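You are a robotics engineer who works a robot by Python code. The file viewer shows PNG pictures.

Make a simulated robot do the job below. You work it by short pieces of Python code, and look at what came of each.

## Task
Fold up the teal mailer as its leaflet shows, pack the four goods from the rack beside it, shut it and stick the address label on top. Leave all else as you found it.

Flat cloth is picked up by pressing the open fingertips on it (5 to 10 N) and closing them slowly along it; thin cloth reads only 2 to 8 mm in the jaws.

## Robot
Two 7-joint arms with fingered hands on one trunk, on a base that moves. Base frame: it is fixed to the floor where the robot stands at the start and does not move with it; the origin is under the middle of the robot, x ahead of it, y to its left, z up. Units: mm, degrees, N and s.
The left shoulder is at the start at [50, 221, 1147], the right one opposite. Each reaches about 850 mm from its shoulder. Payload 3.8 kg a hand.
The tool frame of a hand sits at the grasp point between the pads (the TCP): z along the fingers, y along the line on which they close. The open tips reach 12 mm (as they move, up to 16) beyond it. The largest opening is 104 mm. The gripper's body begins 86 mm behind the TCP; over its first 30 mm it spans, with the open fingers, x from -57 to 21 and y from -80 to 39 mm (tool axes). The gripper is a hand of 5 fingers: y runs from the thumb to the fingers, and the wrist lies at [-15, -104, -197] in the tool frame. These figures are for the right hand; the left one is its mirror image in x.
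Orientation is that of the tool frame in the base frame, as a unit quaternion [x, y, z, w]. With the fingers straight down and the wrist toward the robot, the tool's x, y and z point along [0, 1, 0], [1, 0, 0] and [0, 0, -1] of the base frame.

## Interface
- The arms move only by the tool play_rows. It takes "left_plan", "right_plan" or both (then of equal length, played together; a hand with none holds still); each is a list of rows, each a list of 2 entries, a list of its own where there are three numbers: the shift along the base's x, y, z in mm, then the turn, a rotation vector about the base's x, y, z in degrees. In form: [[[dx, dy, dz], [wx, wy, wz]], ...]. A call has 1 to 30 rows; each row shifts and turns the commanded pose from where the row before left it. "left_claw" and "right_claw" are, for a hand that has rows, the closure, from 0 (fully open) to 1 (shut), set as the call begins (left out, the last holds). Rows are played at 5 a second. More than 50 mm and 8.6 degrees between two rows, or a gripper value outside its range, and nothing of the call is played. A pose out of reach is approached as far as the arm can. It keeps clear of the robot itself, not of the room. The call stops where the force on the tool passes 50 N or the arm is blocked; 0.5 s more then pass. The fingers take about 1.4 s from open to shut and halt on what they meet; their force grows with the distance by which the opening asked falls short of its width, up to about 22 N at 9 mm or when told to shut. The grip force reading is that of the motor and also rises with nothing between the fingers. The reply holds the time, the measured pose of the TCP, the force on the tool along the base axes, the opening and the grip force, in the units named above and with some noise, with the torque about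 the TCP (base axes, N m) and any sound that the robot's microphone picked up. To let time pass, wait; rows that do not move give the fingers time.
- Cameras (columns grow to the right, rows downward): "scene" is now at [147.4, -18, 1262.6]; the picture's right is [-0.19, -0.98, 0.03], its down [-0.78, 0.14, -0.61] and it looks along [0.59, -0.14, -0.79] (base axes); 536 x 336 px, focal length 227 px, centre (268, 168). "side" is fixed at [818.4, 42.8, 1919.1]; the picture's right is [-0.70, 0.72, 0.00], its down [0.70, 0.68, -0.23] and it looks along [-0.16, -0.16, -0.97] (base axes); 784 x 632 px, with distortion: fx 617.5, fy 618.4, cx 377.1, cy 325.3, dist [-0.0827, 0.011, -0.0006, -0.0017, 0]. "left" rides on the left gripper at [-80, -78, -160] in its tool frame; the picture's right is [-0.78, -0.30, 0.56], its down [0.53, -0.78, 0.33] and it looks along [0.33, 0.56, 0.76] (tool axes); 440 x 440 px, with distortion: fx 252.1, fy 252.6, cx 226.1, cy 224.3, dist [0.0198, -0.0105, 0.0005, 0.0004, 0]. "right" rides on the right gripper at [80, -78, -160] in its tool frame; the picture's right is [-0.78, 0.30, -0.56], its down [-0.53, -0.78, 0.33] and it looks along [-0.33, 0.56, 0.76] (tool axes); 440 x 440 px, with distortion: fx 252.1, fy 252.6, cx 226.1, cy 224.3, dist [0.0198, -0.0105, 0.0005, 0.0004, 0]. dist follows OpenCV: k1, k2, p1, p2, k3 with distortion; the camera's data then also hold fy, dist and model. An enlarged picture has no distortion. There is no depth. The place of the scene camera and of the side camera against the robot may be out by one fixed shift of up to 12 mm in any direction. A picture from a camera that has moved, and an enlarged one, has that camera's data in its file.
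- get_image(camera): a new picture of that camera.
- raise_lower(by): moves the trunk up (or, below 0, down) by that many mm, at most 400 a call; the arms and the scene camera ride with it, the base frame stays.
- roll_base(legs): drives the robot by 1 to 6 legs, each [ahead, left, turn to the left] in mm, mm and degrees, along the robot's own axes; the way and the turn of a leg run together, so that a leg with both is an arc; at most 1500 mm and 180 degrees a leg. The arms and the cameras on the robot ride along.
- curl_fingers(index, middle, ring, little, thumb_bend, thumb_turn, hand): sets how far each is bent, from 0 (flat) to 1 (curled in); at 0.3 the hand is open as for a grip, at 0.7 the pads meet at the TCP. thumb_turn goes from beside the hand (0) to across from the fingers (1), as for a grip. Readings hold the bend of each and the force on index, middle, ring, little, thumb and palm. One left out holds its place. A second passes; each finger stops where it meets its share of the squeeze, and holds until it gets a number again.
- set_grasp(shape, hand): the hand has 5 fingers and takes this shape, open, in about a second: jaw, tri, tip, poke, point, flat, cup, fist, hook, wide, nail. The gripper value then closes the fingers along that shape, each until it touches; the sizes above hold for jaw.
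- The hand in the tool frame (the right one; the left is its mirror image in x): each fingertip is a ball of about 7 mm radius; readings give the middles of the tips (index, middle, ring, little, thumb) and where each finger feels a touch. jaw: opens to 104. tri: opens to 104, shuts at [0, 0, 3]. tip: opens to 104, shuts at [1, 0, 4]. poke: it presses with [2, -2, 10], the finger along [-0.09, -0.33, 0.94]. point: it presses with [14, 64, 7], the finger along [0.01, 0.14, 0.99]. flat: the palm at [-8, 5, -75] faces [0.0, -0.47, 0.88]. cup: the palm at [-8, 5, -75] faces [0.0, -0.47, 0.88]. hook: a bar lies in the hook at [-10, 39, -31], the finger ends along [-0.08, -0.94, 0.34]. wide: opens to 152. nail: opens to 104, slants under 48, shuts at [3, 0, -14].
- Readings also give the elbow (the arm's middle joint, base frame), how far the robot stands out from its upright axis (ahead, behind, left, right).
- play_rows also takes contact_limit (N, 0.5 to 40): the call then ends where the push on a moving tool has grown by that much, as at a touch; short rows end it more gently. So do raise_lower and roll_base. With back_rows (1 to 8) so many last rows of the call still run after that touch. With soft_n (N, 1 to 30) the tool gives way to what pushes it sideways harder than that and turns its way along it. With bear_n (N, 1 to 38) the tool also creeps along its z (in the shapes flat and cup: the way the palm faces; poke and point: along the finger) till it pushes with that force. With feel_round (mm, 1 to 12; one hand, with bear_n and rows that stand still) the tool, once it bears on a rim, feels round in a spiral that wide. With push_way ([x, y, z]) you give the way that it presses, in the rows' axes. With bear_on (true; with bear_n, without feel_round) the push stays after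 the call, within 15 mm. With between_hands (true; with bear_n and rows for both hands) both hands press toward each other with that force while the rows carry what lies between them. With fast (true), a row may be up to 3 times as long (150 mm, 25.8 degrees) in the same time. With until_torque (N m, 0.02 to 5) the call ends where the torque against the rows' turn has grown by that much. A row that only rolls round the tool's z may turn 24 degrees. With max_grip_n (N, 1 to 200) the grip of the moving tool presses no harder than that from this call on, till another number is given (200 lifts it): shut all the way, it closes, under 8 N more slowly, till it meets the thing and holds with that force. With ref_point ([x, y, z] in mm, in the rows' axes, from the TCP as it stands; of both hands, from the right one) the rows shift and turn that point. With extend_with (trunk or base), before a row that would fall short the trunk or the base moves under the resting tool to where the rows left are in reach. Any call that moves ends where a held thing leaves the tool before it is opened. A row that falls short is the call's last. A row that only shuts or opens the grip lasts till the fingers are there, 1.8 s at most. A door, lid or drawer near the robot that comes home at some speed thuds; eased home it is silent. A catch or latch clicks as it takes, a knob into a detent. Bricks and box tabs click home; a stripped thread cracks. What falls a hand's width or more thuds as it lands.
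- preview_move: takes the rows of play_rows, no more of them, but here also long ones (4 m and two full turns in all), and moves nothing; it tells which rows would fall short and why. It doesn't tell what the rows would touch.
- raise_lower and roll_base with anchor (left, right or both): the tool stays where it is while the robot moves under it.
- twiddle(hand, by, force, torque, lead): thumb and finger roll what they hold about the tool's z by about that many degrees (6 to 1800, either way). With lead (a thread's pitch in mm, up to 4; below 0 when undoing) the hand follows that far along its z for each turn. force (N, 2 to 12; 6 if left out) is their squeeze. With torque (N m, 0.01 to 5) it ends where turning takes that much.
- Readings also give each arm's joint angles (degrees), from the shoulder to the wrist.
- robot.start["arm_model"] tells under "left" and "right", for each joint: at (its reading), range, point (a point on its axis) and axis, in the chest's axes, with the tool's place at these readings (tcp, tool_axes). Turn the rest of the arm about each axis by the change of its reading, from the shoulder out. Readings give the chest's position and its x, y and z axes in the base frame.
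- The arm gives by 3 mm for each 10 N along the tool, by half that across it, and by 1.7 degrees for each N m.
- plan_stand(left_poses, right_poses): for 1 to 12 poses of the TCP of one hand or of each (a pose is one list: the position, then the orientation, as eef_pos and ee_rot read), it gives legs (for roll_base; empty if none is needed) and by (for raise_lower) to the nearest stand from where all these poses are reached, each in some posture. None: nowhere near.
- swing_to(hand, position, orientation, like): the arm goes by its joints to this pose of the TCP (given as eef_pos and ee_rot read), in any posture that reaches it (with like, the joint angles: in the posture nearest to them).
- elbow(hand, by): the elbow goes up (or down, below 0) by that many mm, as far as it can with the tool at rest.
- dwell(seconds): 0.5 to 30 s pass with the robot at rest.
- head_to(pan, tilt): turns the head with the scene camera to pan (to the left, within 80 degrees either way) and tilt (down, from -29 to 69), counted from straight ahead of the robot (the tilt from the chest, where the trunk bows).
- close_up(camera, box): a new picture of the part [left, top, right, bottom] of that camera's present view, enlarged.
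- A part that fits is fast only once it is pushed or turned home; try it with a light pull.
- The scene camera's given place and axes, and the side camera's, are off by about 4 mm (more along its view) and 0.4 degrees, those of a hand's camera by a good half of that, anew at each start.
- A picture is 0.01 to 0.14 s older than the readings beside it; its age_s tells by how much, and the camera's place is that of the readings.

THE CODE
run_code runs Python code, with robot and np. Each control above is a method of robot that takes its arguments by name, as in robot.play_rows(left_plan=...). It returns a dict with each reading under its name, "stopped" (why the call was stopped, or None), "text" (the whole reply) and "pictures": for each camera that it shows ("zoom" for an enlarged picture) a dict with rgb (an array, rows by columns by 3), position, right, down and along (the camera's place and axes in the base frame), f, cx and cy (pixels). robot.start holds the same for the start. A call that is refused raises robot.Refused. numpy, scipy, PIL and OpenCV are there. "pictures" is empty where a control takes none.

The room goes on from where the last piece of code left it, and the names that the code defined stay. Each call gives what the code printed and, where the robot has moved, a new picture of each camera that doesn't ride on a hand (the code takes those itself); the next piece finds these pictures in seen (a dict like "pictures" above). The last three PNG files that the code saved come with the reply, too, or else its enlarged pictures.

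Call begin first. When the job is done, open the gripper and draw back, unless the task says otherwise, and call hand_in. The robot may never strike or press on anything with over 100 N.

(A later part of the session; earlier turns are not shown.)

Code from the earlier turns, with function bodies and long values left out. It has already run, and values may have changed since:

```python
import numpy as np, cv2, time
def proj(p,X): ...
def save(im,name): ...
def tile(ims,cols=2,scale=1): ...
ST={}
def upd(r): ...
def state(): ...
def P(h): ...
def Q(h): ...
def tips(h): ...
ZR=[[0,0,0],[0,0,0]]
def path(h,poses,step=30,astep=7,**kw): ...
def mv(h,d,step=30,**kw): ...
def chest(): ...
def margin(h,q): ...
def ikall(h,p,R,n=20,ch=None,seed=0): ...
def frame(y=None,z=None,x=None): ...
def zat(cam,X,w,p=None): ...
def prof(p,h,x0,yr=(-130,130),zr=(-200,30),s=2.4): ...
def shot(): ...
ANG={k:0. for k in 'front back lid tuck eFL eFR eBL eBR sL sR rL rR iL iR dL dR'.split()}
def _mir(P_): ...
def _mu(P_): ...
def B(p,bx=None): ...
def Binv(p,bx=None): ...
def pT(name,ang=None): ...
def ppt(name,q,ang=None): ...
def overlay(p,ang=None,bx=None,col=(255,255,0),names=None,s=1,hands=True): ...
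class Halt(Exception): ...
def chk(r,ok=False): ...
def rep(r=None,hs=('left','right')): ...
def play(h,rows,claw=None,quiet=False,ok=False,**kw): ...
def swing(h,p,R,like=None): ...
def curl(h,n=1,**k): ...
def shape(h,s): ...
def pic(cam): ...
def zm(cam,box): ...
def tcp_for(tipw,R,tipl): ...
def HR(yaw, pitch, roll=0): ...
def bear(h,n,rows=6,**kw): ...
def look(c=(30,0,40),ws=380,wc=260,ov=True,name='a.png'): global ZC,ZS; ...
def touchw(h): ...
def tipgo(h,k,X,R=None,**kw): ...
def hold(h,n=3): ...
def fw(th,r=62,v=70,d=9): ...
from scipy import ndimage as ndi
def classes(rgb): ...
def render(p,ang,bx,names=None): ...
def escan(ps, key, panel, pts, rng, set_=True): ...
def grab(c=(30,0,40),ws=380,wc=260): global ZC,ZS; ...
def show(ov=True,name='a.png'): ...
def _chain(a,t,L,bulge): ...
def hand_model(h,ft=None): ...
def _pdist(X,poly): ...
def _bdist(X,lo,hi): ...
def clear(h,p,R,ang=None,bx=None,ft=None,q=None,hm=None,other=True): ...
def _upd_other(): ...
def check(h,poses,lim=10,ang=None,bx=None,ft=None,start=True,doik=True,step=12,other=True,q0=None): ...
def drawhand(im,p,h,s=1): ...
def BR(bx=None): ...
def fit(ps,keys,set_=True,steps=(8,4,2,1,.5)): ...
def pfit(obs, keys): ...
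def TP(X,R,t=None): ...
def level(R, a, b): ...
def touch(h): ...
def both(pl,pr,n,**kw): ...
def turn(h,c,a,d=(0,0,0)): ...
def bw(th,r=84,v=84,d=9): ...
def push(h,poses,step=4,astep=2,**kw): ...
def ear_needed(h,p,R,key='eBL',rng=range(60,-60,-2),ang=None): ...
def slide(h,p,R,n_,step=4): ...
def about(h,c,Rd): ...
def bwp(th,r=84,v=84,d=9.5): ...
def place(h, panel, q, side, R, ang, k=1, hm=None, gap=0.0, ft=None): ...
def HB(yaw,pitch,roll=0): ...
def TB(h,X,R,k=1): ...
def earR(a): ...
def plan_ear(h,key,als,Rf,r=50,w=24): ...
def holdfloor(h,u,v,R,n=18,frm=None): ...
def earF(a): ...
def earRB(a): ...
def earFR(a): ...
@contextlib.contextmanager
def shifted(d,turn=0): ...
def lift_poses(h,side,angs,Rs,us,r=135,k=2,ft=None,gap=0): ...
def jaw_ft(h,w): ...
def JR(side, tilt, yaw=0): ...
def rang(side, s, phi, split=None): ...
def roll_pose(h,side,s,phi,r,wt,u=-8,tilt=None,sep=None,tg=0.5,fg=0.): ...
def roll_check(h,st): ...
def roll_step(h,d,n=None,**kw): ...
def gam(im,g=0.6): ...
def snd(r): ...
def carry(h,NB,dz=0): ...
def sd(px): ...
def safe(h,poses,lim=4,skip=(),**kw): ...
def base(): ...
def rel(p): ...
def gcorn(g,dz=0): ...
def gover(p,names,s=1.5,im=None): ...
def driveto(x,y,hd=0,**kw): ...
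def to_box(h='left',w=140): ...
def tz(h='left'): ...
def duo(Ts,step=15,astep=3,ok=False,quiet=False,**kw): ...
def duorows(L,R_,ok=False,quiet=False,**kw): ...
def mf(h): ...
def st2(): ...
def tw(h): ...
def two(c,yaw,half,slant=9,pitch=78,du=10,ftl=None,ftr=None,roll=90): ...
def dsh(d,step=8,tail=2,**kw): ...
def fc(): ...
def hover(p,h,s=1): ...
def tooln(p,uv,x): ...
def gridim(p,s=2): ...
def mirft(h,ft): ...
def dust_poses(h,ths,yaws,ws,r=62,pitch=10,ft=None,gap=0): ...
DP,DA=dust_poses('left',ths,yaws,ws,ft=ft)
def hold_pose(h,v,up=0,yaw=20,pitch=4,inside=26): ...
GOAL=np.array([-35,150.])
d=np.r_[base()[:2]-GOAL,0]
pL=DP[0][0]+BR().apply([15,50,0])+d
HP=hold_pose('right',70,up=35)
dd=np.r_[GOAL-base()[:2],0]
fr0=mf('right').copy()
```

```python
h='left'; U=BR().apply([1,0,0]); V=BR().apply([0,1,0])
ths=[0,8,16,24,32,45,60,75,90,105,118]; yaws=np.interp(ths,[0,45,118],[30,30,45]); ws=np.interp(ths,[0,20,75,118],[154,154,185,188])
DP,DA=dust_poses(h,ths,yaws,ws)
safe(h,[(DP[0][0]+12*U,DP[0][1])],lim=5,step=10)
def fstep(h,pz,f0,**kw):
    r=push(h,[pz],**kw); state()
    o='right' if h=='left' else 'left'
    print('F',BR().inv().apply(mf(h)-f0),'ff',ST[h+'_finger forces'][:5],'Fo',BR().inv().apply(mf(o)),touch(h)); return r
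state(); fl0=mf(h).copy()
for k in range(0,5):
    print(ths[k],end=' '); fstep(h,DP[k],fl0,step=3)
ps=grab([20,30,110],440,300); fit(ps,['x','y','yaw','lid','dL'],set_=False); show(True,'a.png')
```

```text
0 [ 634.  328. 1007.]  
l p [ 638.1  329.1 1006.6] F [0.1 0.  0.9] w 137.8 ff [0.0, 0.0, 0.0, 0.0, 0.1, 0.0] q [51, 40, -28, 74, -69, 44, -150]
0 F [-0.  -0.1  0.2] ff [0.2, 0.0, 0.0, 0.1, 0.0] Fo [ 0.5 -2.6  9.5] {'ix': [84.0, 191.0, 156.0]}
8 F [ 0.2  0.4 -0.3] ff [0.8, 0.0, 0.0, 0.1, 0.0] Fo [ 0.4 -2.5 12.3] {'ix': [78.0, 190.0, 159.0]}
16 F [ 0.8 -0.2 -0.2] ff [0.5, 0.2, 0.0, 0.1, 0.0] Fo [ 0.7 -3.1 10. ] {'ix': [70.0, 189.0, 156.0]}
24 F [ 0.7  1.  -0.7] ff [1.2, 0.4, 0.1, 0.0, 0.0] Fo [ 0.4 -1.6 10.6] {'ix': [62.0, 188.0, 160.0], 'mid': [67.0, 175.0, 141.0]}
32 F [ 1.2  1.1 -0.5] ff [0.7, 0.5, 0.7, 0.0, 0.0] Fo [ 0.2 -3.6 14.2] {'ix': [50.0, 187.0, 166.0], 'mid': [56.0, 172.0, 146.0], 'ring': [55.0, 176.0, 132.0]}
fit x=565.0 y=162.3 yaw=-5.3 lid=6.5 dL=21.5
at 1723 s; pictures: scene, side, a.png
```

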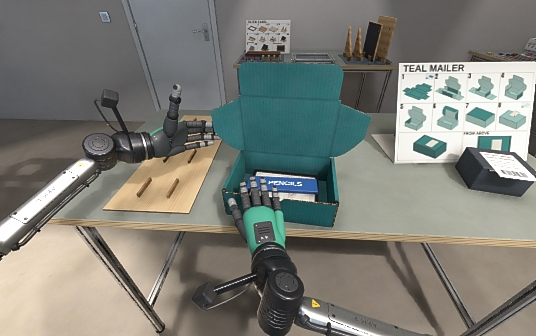

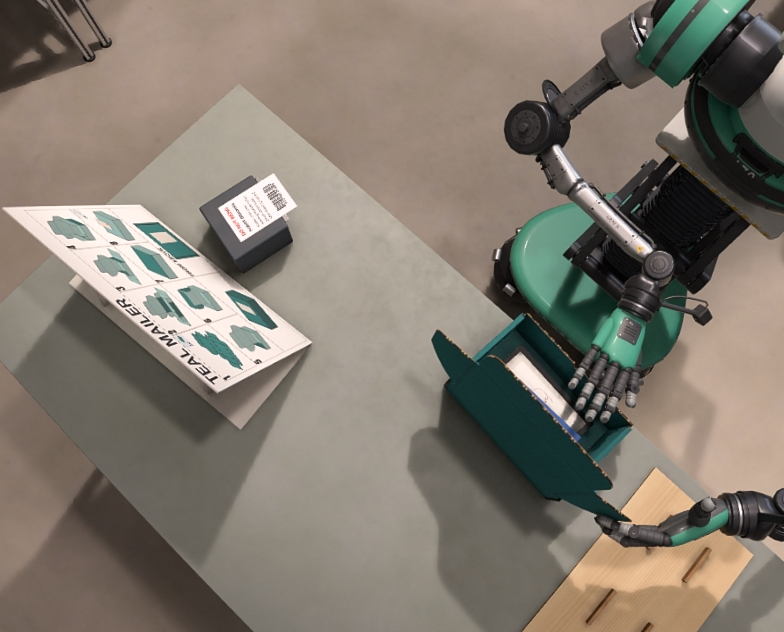

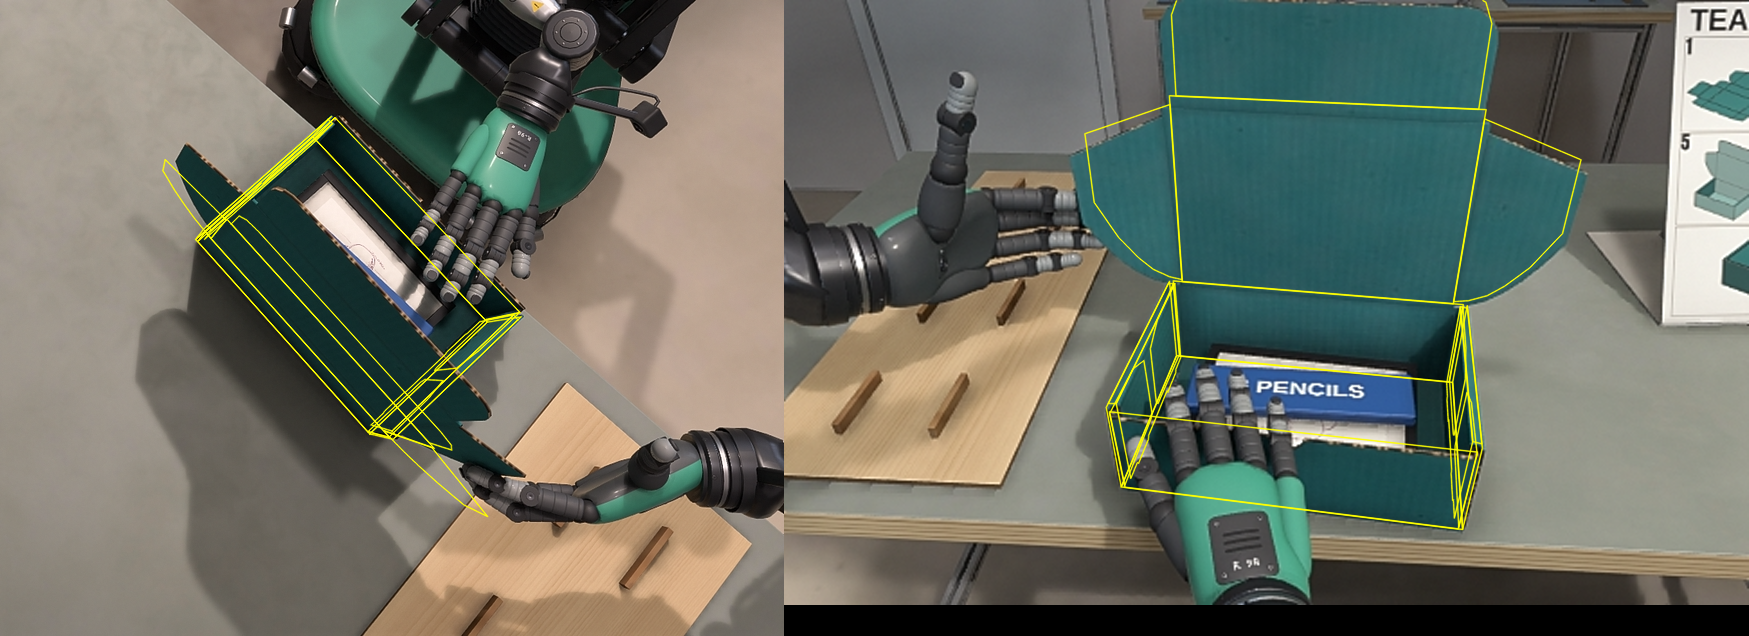

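```python
for k in range(5,8):
    print(ths[k],end=' '); fstep(h,DP[k],fl0,step=3)
ps=grab([20,30,110],440,300); fit(ps,['lid','dL']); fit(ps,['x','y','yaw','lid','dL','dR','tuck'],set_=False); show(True,'a.png')
```

```text
45 F [ 1.7  1.5 -0.2] ff [0.0, 0.6, 1.5, 0.0, 0.0] Fo [-0.2 -2.1 13.2] {'mid': [47.0, 167.0, 151.0], 'ring': [47.0, 172.0, 135.0]}
60 F [ 1.1  2.3 -1.1] ff [0.0, 1.4, 1.3, 0.0, 0.1] Fo [-0.5 -1.3  9.5] {'mid': [35.0, 153.0, 161.0], 'ring': [33.0, 159.0, 143.0]}
75 F [ 1.   3.2 -1.1] ff [0.9, 2.1, 0.4, 0.0, 0.1] Fo [-1.1 -3.3 12.1] {'ix': [31.0, 137.0, 189.0], 'mid': [31.0, 138.0, 171.0], 'ring': [27.0, 142.0, 157.0]}
fit lid=13.5 dL=59.0
fit x=563.0 y=162.3 yaw=-4.4 lid=11.5 dL=57.5 dR=10.0 tuck=-7.0
at 1730 s; pictures: scene, side, a.png
```

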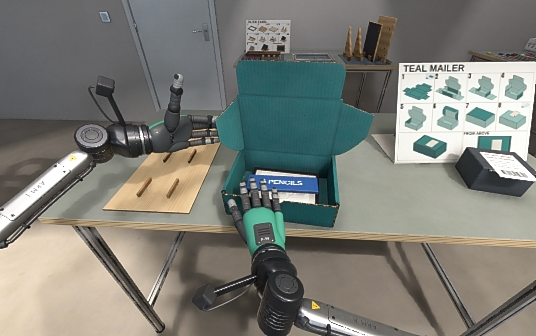

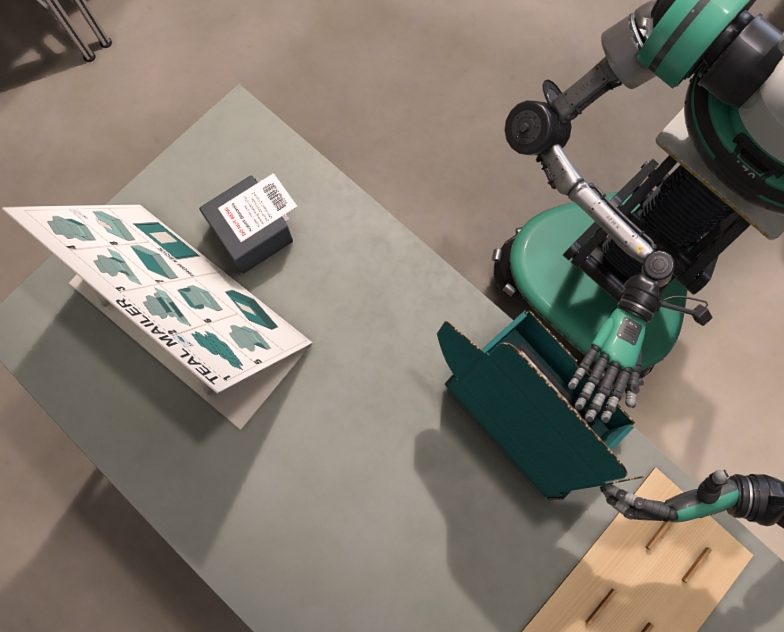

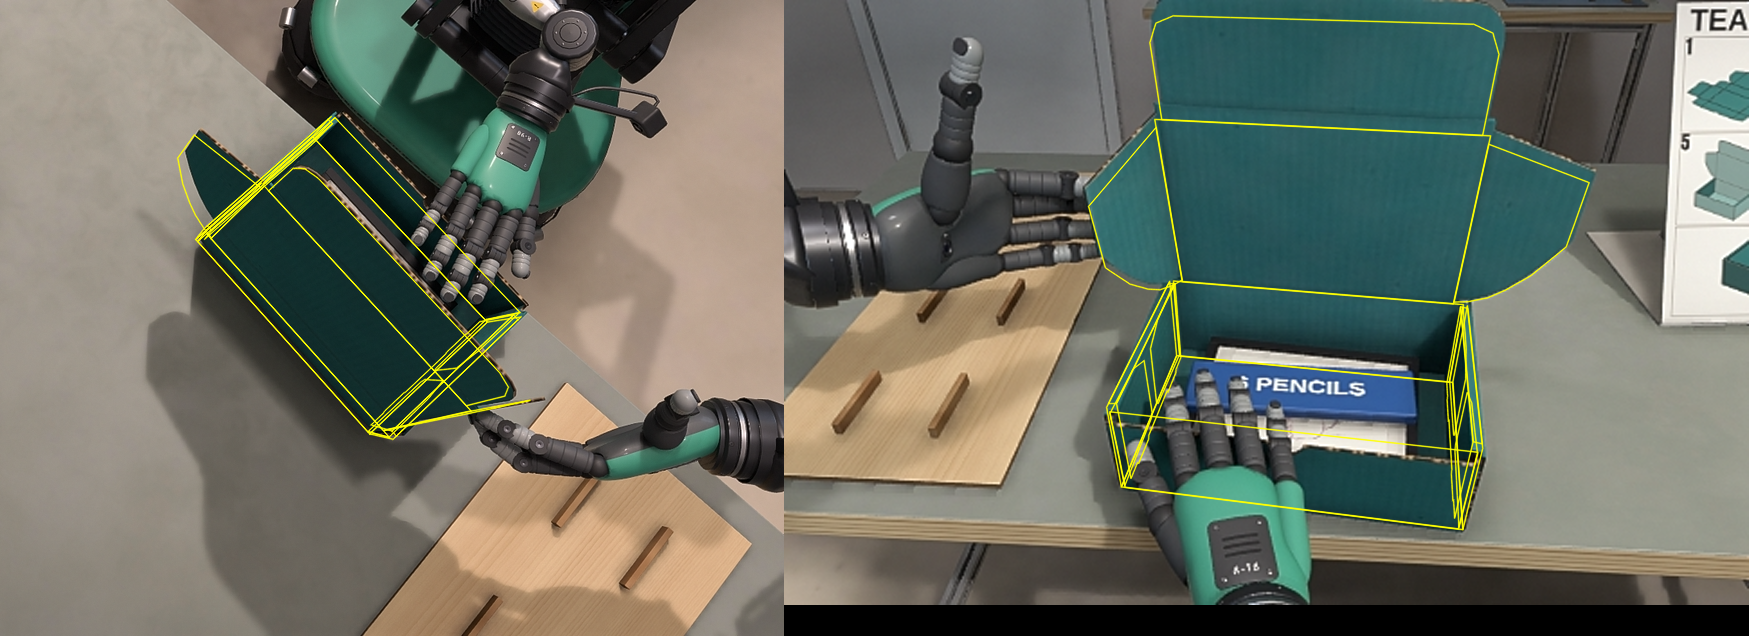

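```python
fit(ps,['x','z','pitch','roll','yaw','lid','dL','front'],set_=False)
z1=zat('side',B([-60,110,50]),130); z2=zat('side',B([-60,-110,50]),130); z3=zat('scene',B([-40,-110,40]),110); L=pic('left'); R_=pic('right')
save(tile([z1['rgb'],z2['rgb'],cv2.resize(z3['rgb'],None,fx=1.45,fy=1.45),cv2.resize(L['rgb'],None,fx=1.4,fy=1.4),cv2.resize(R_['rgb'],None,fx=1.4,fy=1.4)],2),'a.png')
print(touch('right'),ST['right_finger forces'])
```

```text
fit x=563.0 z=862.0 pitch=0.9 roll=-0.3 yaw=-5.9 lid=13.5 dL=60.0 front=87.5
{'ix': [-95.0, 76.0, 80.0], 'ring': [-95.0, 28.0, 79.0], 'lit': [-94.0, 12.0, 76.0]} [7.5, 0.2, 0.7, 5.6, 0.1, 0.0]
at 1730 s; pictures: a.png
```

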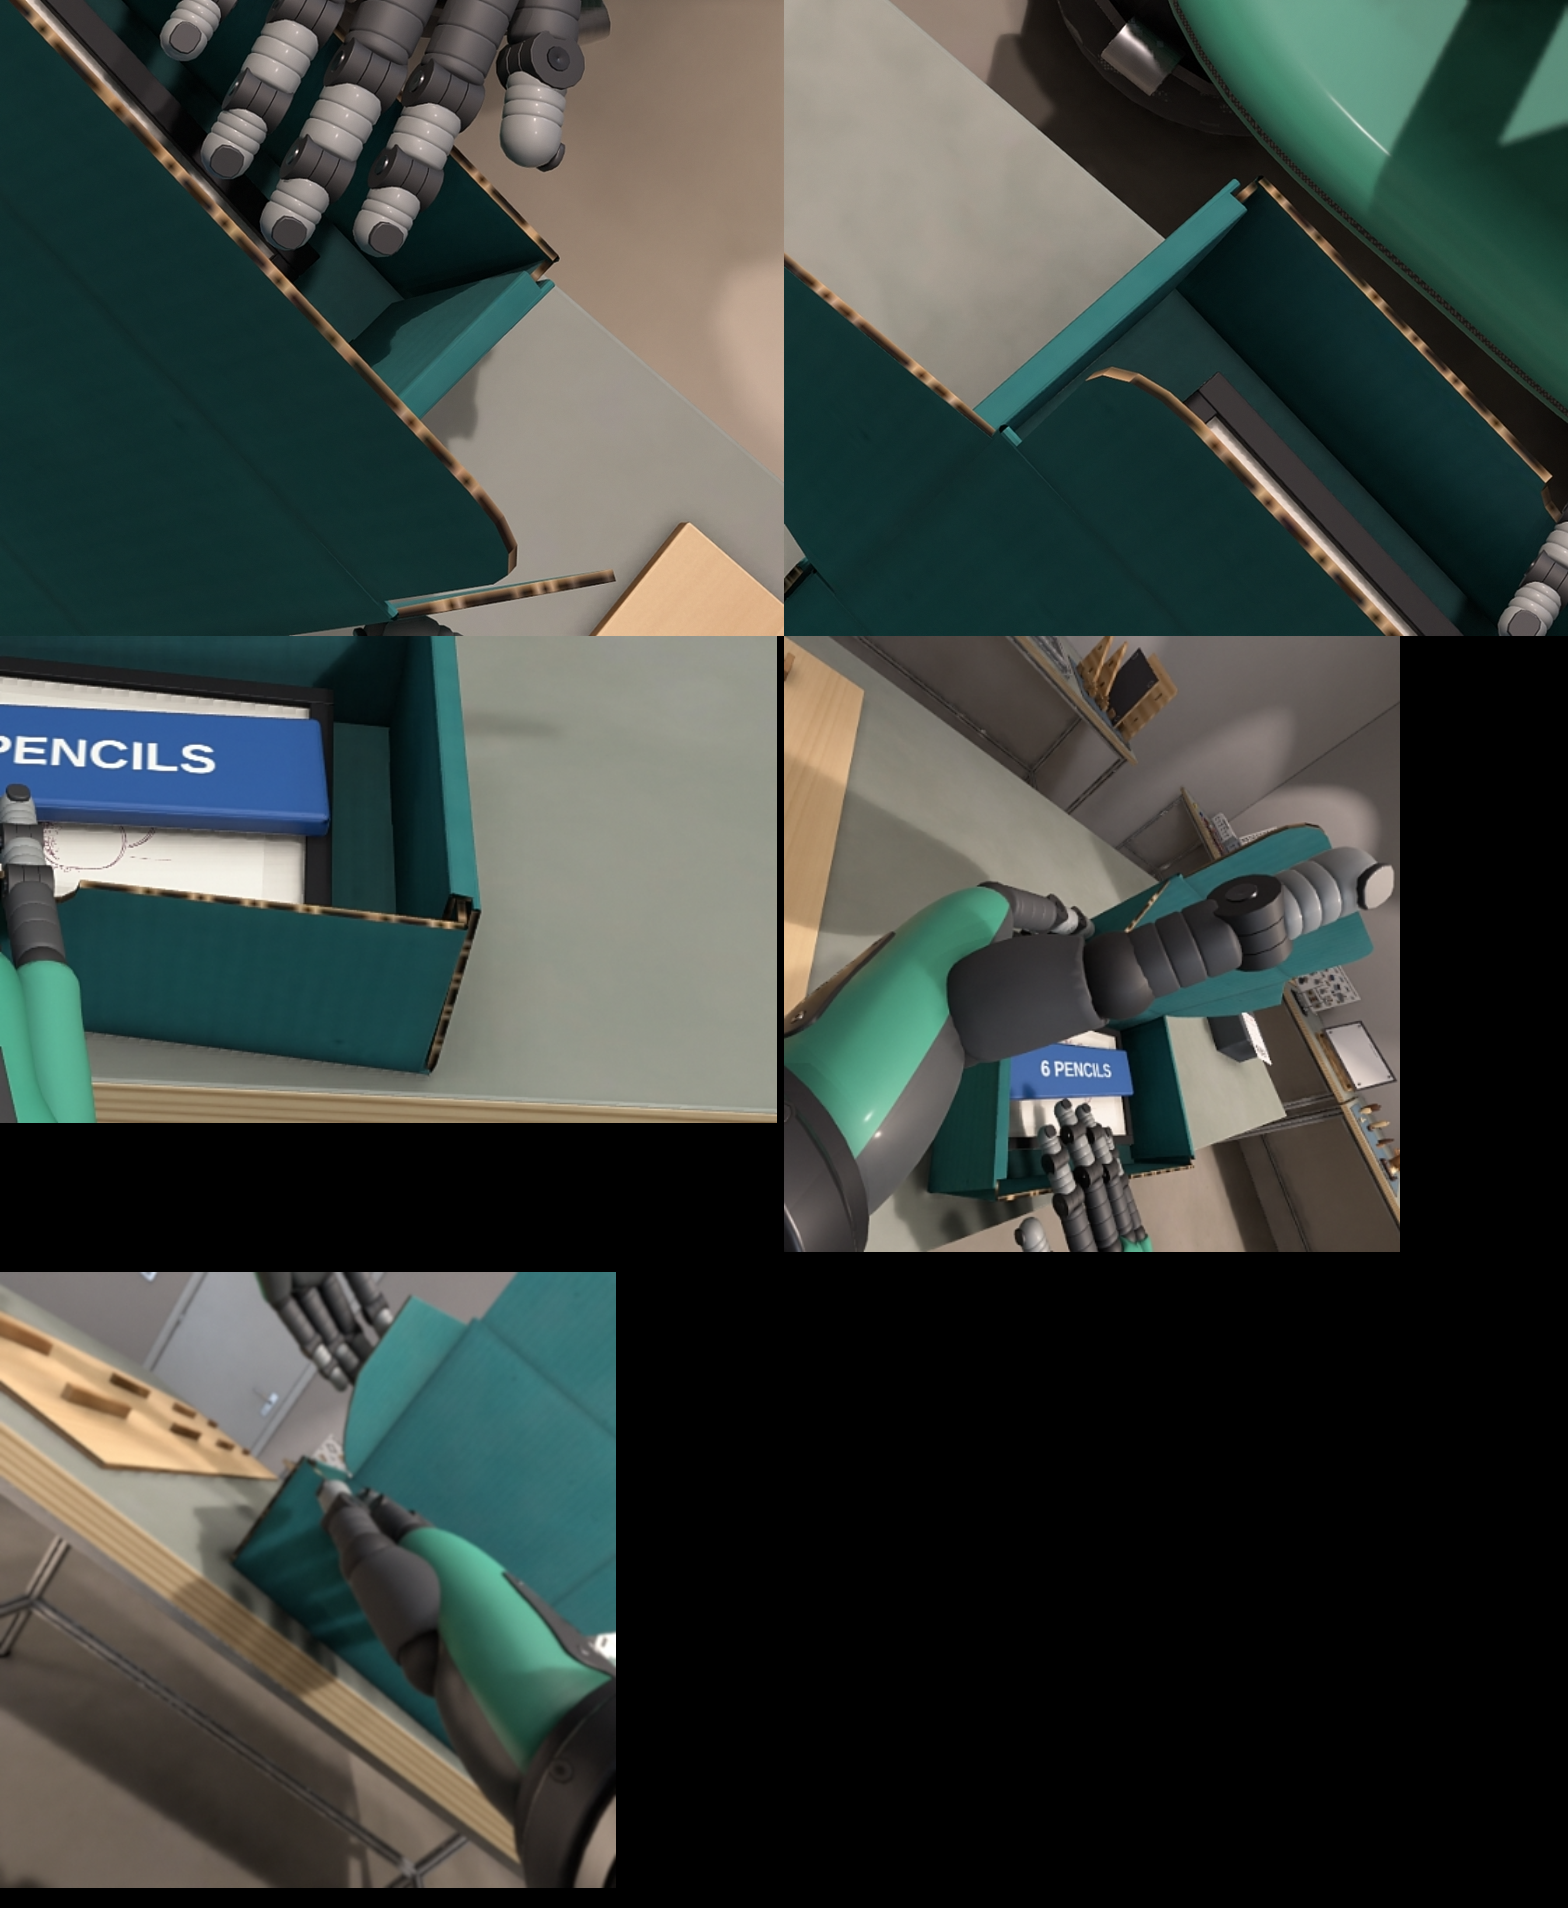

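```python
rows=[[(U*1.0).tolist(),[0,0,0]]]*7+[ZR]*2
play('right',rows,bear_n=10,bear_on=True,push_way=[0,0,-1],ok=True)
state(); print(touch('right'),BR().inv().apply(mf('right')-fr0),BR().inv().apply(mf(h)-fl0))
print(90,end=' '); fstep(h,DP[8],fl0,step=3)
ps=grab([20,30,110],440,300); fit(ps,['lid','dL']); show(True,'a.png'); print(touch('right'))
```

```text
r p [460.5 227.7 857. ] F [-1.4 -0.5  4.4] w 0.1 ff [5.1, 0.0, 0.1, 0.2, 0.0, 0.0] q [46, 23, -75, 113, -27, -68, 73]
{'mid': [-89.0, 53.0, 79.0], 'ring': [-89.0, 29.0, 80.0], 'lit': [-87.0, 14.0, 80.0]} [-1.7 -1.4  4.7] [ 1.2  1.9 -0.9]
90 F [ 1.   2.8 -0.1] ff [0.8, 2.4, 0.1, 0.0, 0.0] Fo [-0.5 -1.6  9.6] {'ix': [29.0, 121.0, 187.0], 'mid': [34.0, 121.0, 174.0]}
fit lid=11.5 dL=87.0
{'ix': [-88.0, 77.0, 82.0], 'mid': [-90.0, 52.0, 81.0], 'ring': [-91.0, 30.0, 82.0], 'lit': [-88.0, 14.0, 81.0]}
at 1734 s; pictures: scene, side, a.png
```

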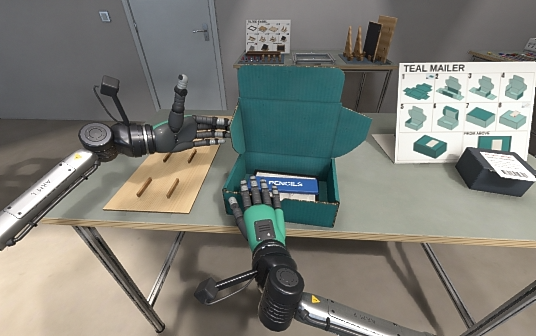

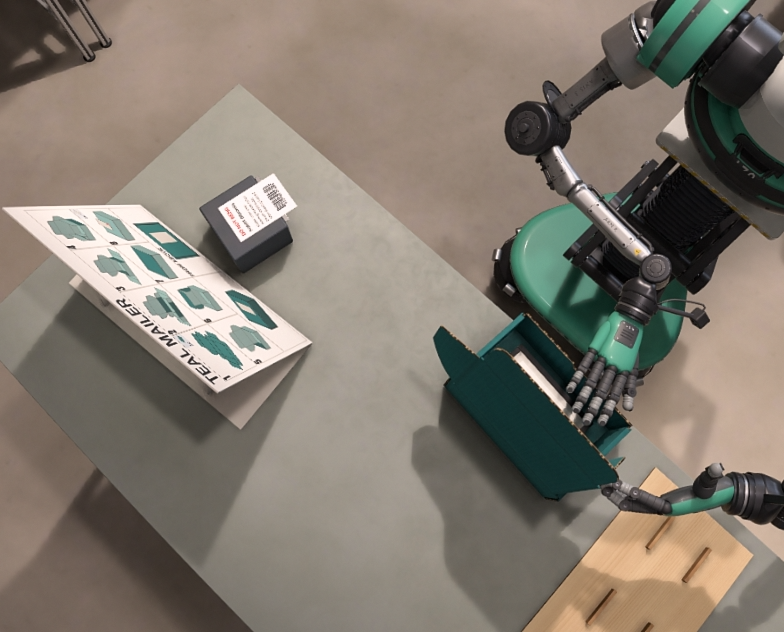

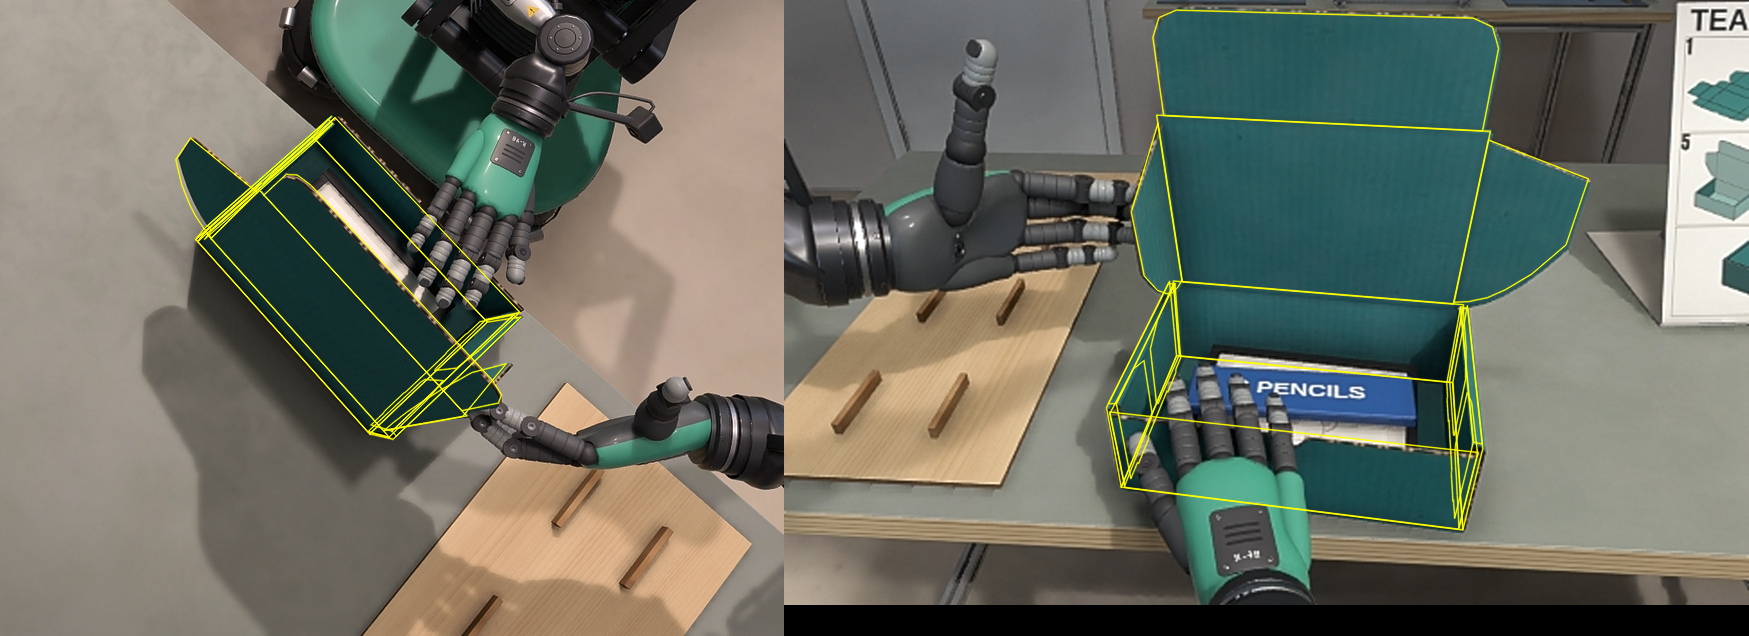

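```python
def dpose(h,th,lid,yaw,w,r=55,gap=0):
    l0=ANG['lid']; ANG['lid']=lid
    try: return dust_poses(h,[th],[yaw],[w],r=r,gap=gap)[0][0]
    finally: ANG['lid']=l0
for th,lid,r_ in ((98,10,48),(108,8,48),(116,6,48)):
    pz=dpose(h,th,lid,np.interp(th,[45,118],[30,45]),194,r=r_); print(th,Binv(pz[0]).round(),end=' '); fstep(h,pz,fl0,step=3)
ps=grab([20,30,110],440,300); fit(ps,['lid','dL']); 
escan(ps,'dL','dL',[(202,169),(233,187),(291,187),(317,115.6)],(90,135)); show(True,'a.png')
```

```text
98 [-39. 121. 188.] F [0.4 1.8 0.1] ff [0.0, 1.5, 0.1, 0.0, 0.0] Fo [ 0.2 -1.2 10.7] {'mid': [22.0, 111.0, 173.0]}
108 [-35. 115. 190.] F [0.1 1.9 1. ] ff [0.1, 1.7, 0.1, 0.0, 0.0] Fo [-0.  -1.   9.2] {'mid': [26.0, 105.0, 176.0]}
116 [-30. 110. 193.] F [-0.4  2.5  0.1] ff [1.8, 0.0, 0.0, 0.0, 0.0] Fo [ 0.2 -1.2 10.3] {'ix': [34.0, 95.0, 194.0]}
fit lid=4.0 dL=127.0
dL edge fit 107.5 per camera [ 90.  108.5] [105.5 148.7]
at 1740 s; pictures: scene, side, a.png
```

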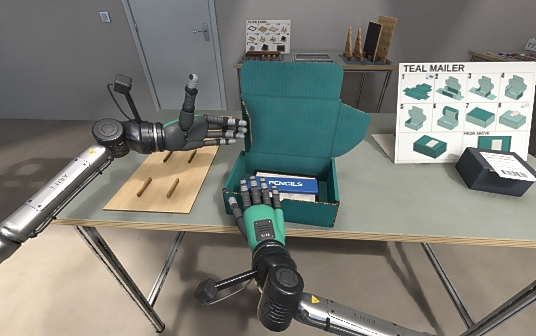

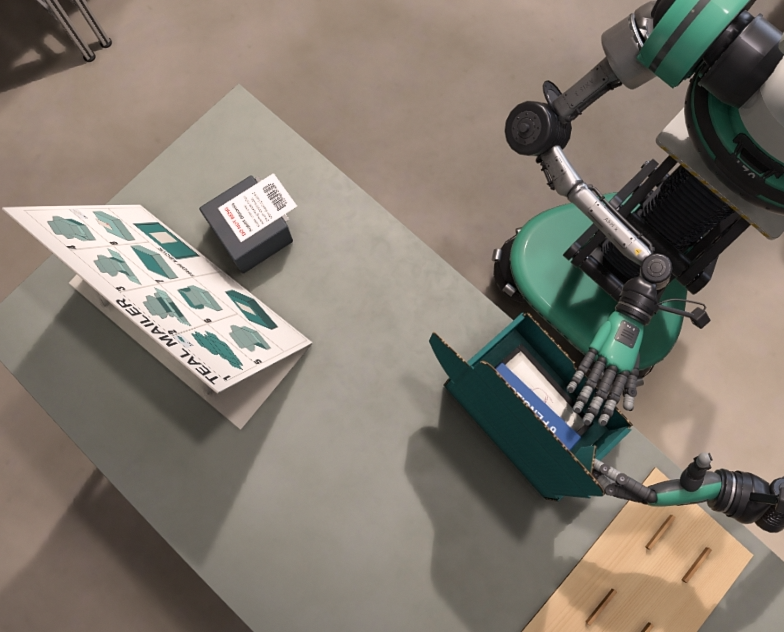

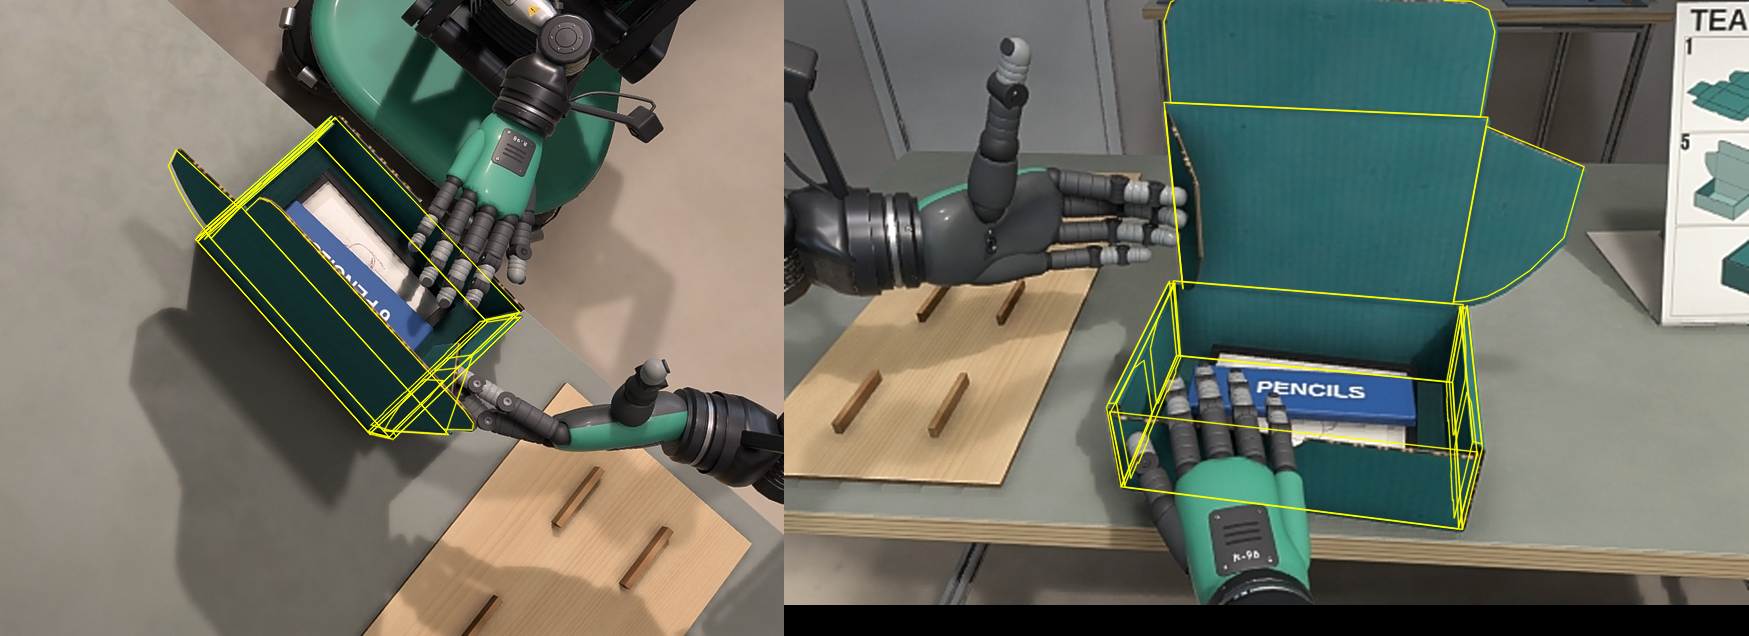

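```python
src='''
def bscan(ps,key,panel,pts,rng,set_=True):
    sc=[];G=[]
    for p in ps:
        f=cv2.GaussianBlur(p['rgb'],(0,0),1.2).astype(np.float32); G.append(np.clip(f[...,0]-f[...,2]+10,0,50))
    pts=np.array(pts,float); q=np.vstack([np.linspace(pts[i],pts[i+1],40) for i in range(len(pts)-1)]); q=np.c_[q,np.full(len(q),-0.8)]
    A=np.arange(rng[0],rng[1],0.5)
    for a in A:
        an=dict(ANG); an[key]=a; W=B(ppt(panel,q,an)); sc.append([ndi.map_coordinates(g,proj(p,W).T[::-1],order=1).mean() for p,g in zip(ps,G)])
    sc=np.array(sc); best=A[sc.sum(1).argmax()]; print(key,'brown fit',best,'per camera',A[sc.argmax(0)],sc.max(0))
    if set_: ANG[key]=float(best)
DEDGE={'dL':[(233,187),(291,187),(317,115.6)],'dR':[(233,-187),(291,-187),(317,-115.6)]}
'''
open('lib12.py','a').write(src); exec(src)
bscan(ps,'dL','dL',DEDGE['dL'],(100,135))
mv(h,V*50-U*10,step=5)
robot.dwell(seconds=2)
ps=grab([20,30,110],440,300); ANG['dL']=90; fit(ps,['lid']); escan(ps,'dL','dL',DEDGE['dL'],(70,110)); bscan(ps,'dL','dL',DEDGE['dL'],(70,110),set_=False); show(True,'a.png')
z1=zat('side',B([50,115,200]),110); z2=zat('scene',B([50,115,160]),130); save(tile([z1['rgb'],overlay(z1,names=['dL','lid']),z2['rgb'],overlay(z2,names=['dL','lid'])],2),'b.png')
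```

```text
dL brown fit 100.0 per camera [117.5 121. ] [13.1 17.1]
l p [ 539.   323.  1043.7] F [-0.2  0.3  0.3] w 138.3 ff [0.0, 0.0, 0.0, 0.0, 0.0, 0.0] q [43, 49, -21, 88, -60, 56, -150]
fit lid=3.5
dL edge fit 85.5 per camera [85.5 85. ] [113.5 144.3]
dL brown fit 73.0 per camera [72. 75.] [23.1 27. ]
at 1745 s; pictures: scene, side, a.png, b.png
```

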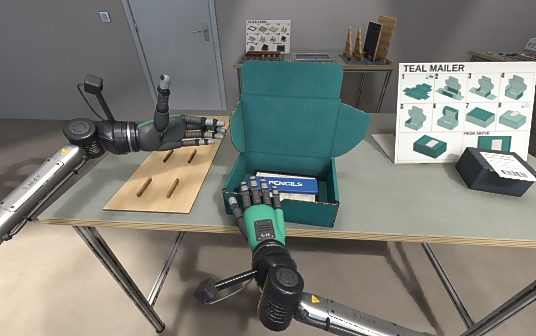

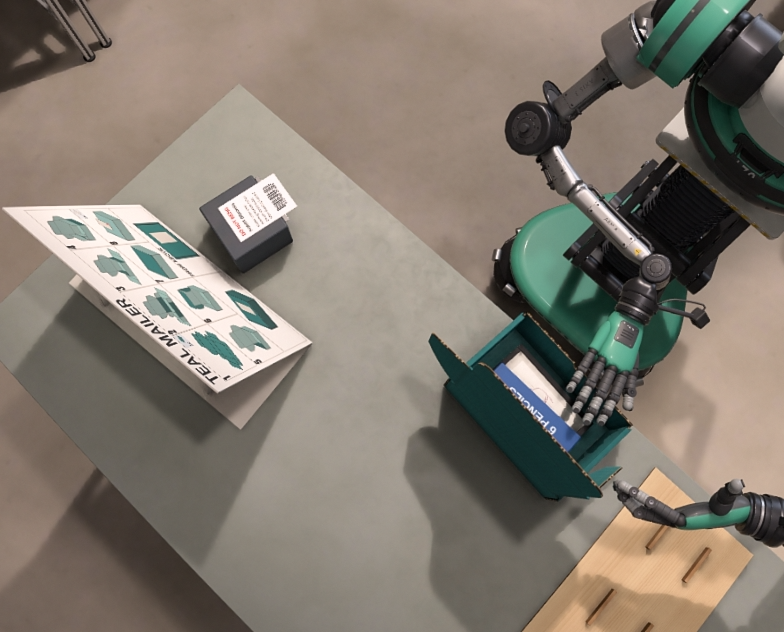

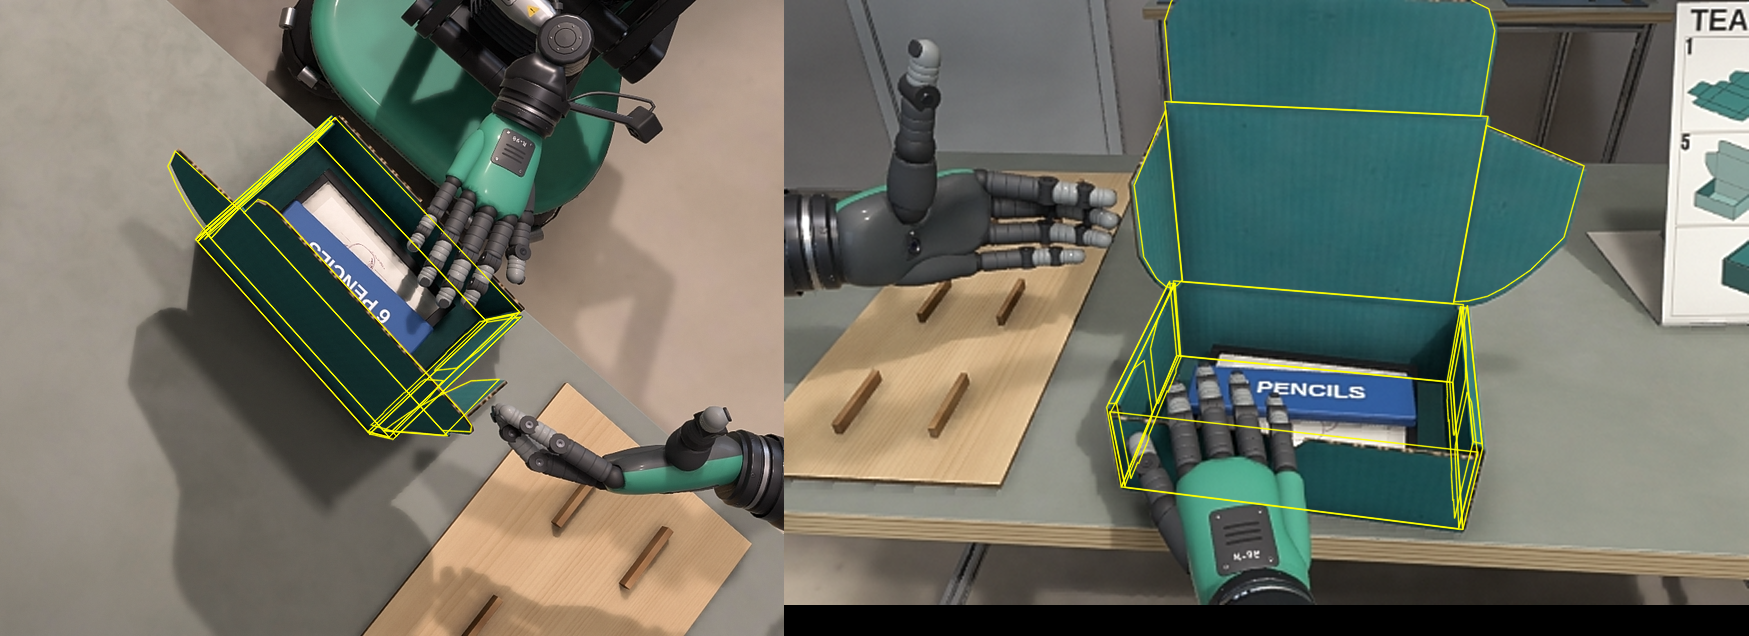

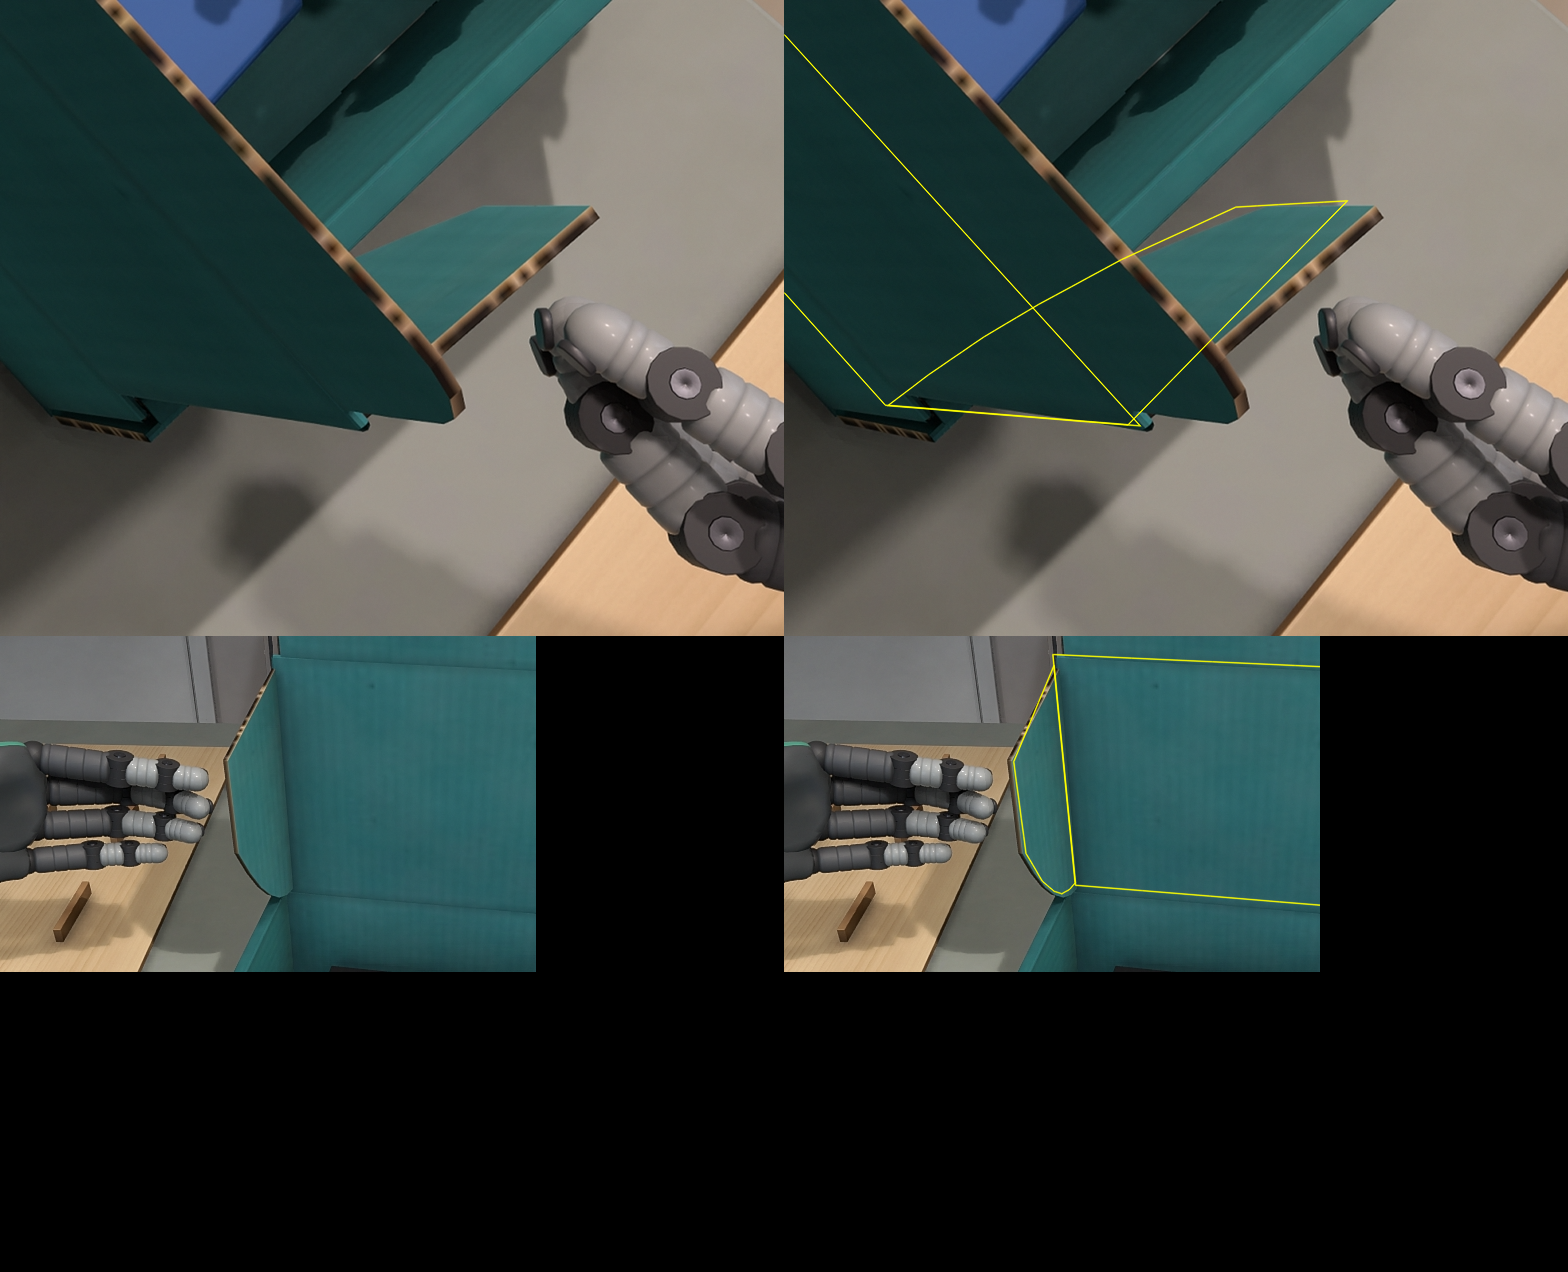

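```python
ANG['dL']=82
for th,lid,r_ in ((84,5,56),(100,5,56),(112,4,56),(121,3,56),(128,2,56)):
    pz=dpose(h,th,lid,np.interp(th,[84,128],[45,55]),190,r=r_); print(th,Binv(pz[0]).round(),end=' '); fstep(h,pz,fl0,step=4)
ps=grab([20,30,110],440,300); fit(ps,['lid']); bscan(ps,'dL','dL',DEDGE['dL'],(112,145)); show(True,'a.png')
robot.dwell(seconds=2)
path(h,[dpose(h,105,3,50,190,r=56),dpose(h,85,3,46,190,r=56,gap=22)],step=5)
robot.dwell(seconds=2)
ps=grab([20,30,110],440,300); ANG['dL']=90; fit(ps,['lid']); escan(ps,'dL','dL',DEDGE['dL'],(70,110))
z1=zat('side',B([50,115,200]),110); z2=zat('scene',B([50,115,160]),130); save(tile([z1['rgb'],overlay(z1,names=['dL','lid','rL']),z2['rgb'],overlay(z2,names=['dL','lid'])],2),'b.png')
```

```text
84 [-35. 138. 189.] F [-0.4 -0.2  0.2] ff [0.0, 0.1, 0.0, 0.1, 0.1] Fo [-0.  -0.6  7.4] {'mid': [25.0, 121.0, 173.0]}
100 [-37. 126. 189.] F [0.3 1.1 0.1] ff [0.0, 0.6, 0.0, 0.0, 0.1] Fo [-0.2 -0.4 11. ] {'mid': [21.0, 108.0, 173.0]}
112 [-33. 117. 190.] F [-0.3  1.2 -0.1] ff [1.2, 0.1, 0.0, 0.0, 0.1] Fo [-0.9 -2.1  5.1] {'ix': [31.0, 97.0, 192.0]}
121 [-28. 111. 191.] F [-0.8  1.4  0.5] ff [1.7, 0.0, 0.0, 0.0, 0.1] Fo [ 0.8 -1.7 12. ] {'ix': [34.0, 89.0, 192.0]}
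128 [-22. 106. 192.] F [-0.7  1.7  0.5] ff [1.8, 0.0, 0.0, 0.0, 0.1] Fo [-0.1 -0.4 12.4] {'ix': [38.0, 81.0, 192.0]}
fit lid=1.5
dL brown fit 132.5 per camera [130.  133.5] [15.7 10.8]
l p [ 552.5  324.3 1040.8] F [-0.6  0.9  0.5] w 137.7 ff [0.0, 0.1, 0.0, 0.0, 0.0, 0.0] q [47, 46, -23, 82, -60, 59, -152]
fit lid=0.5
dL edge fit 99.0 per camera [ 97.  102.5] [ 91.3 140.8]
at 1761 s; pictures: scene, side, a.png, b.png
```

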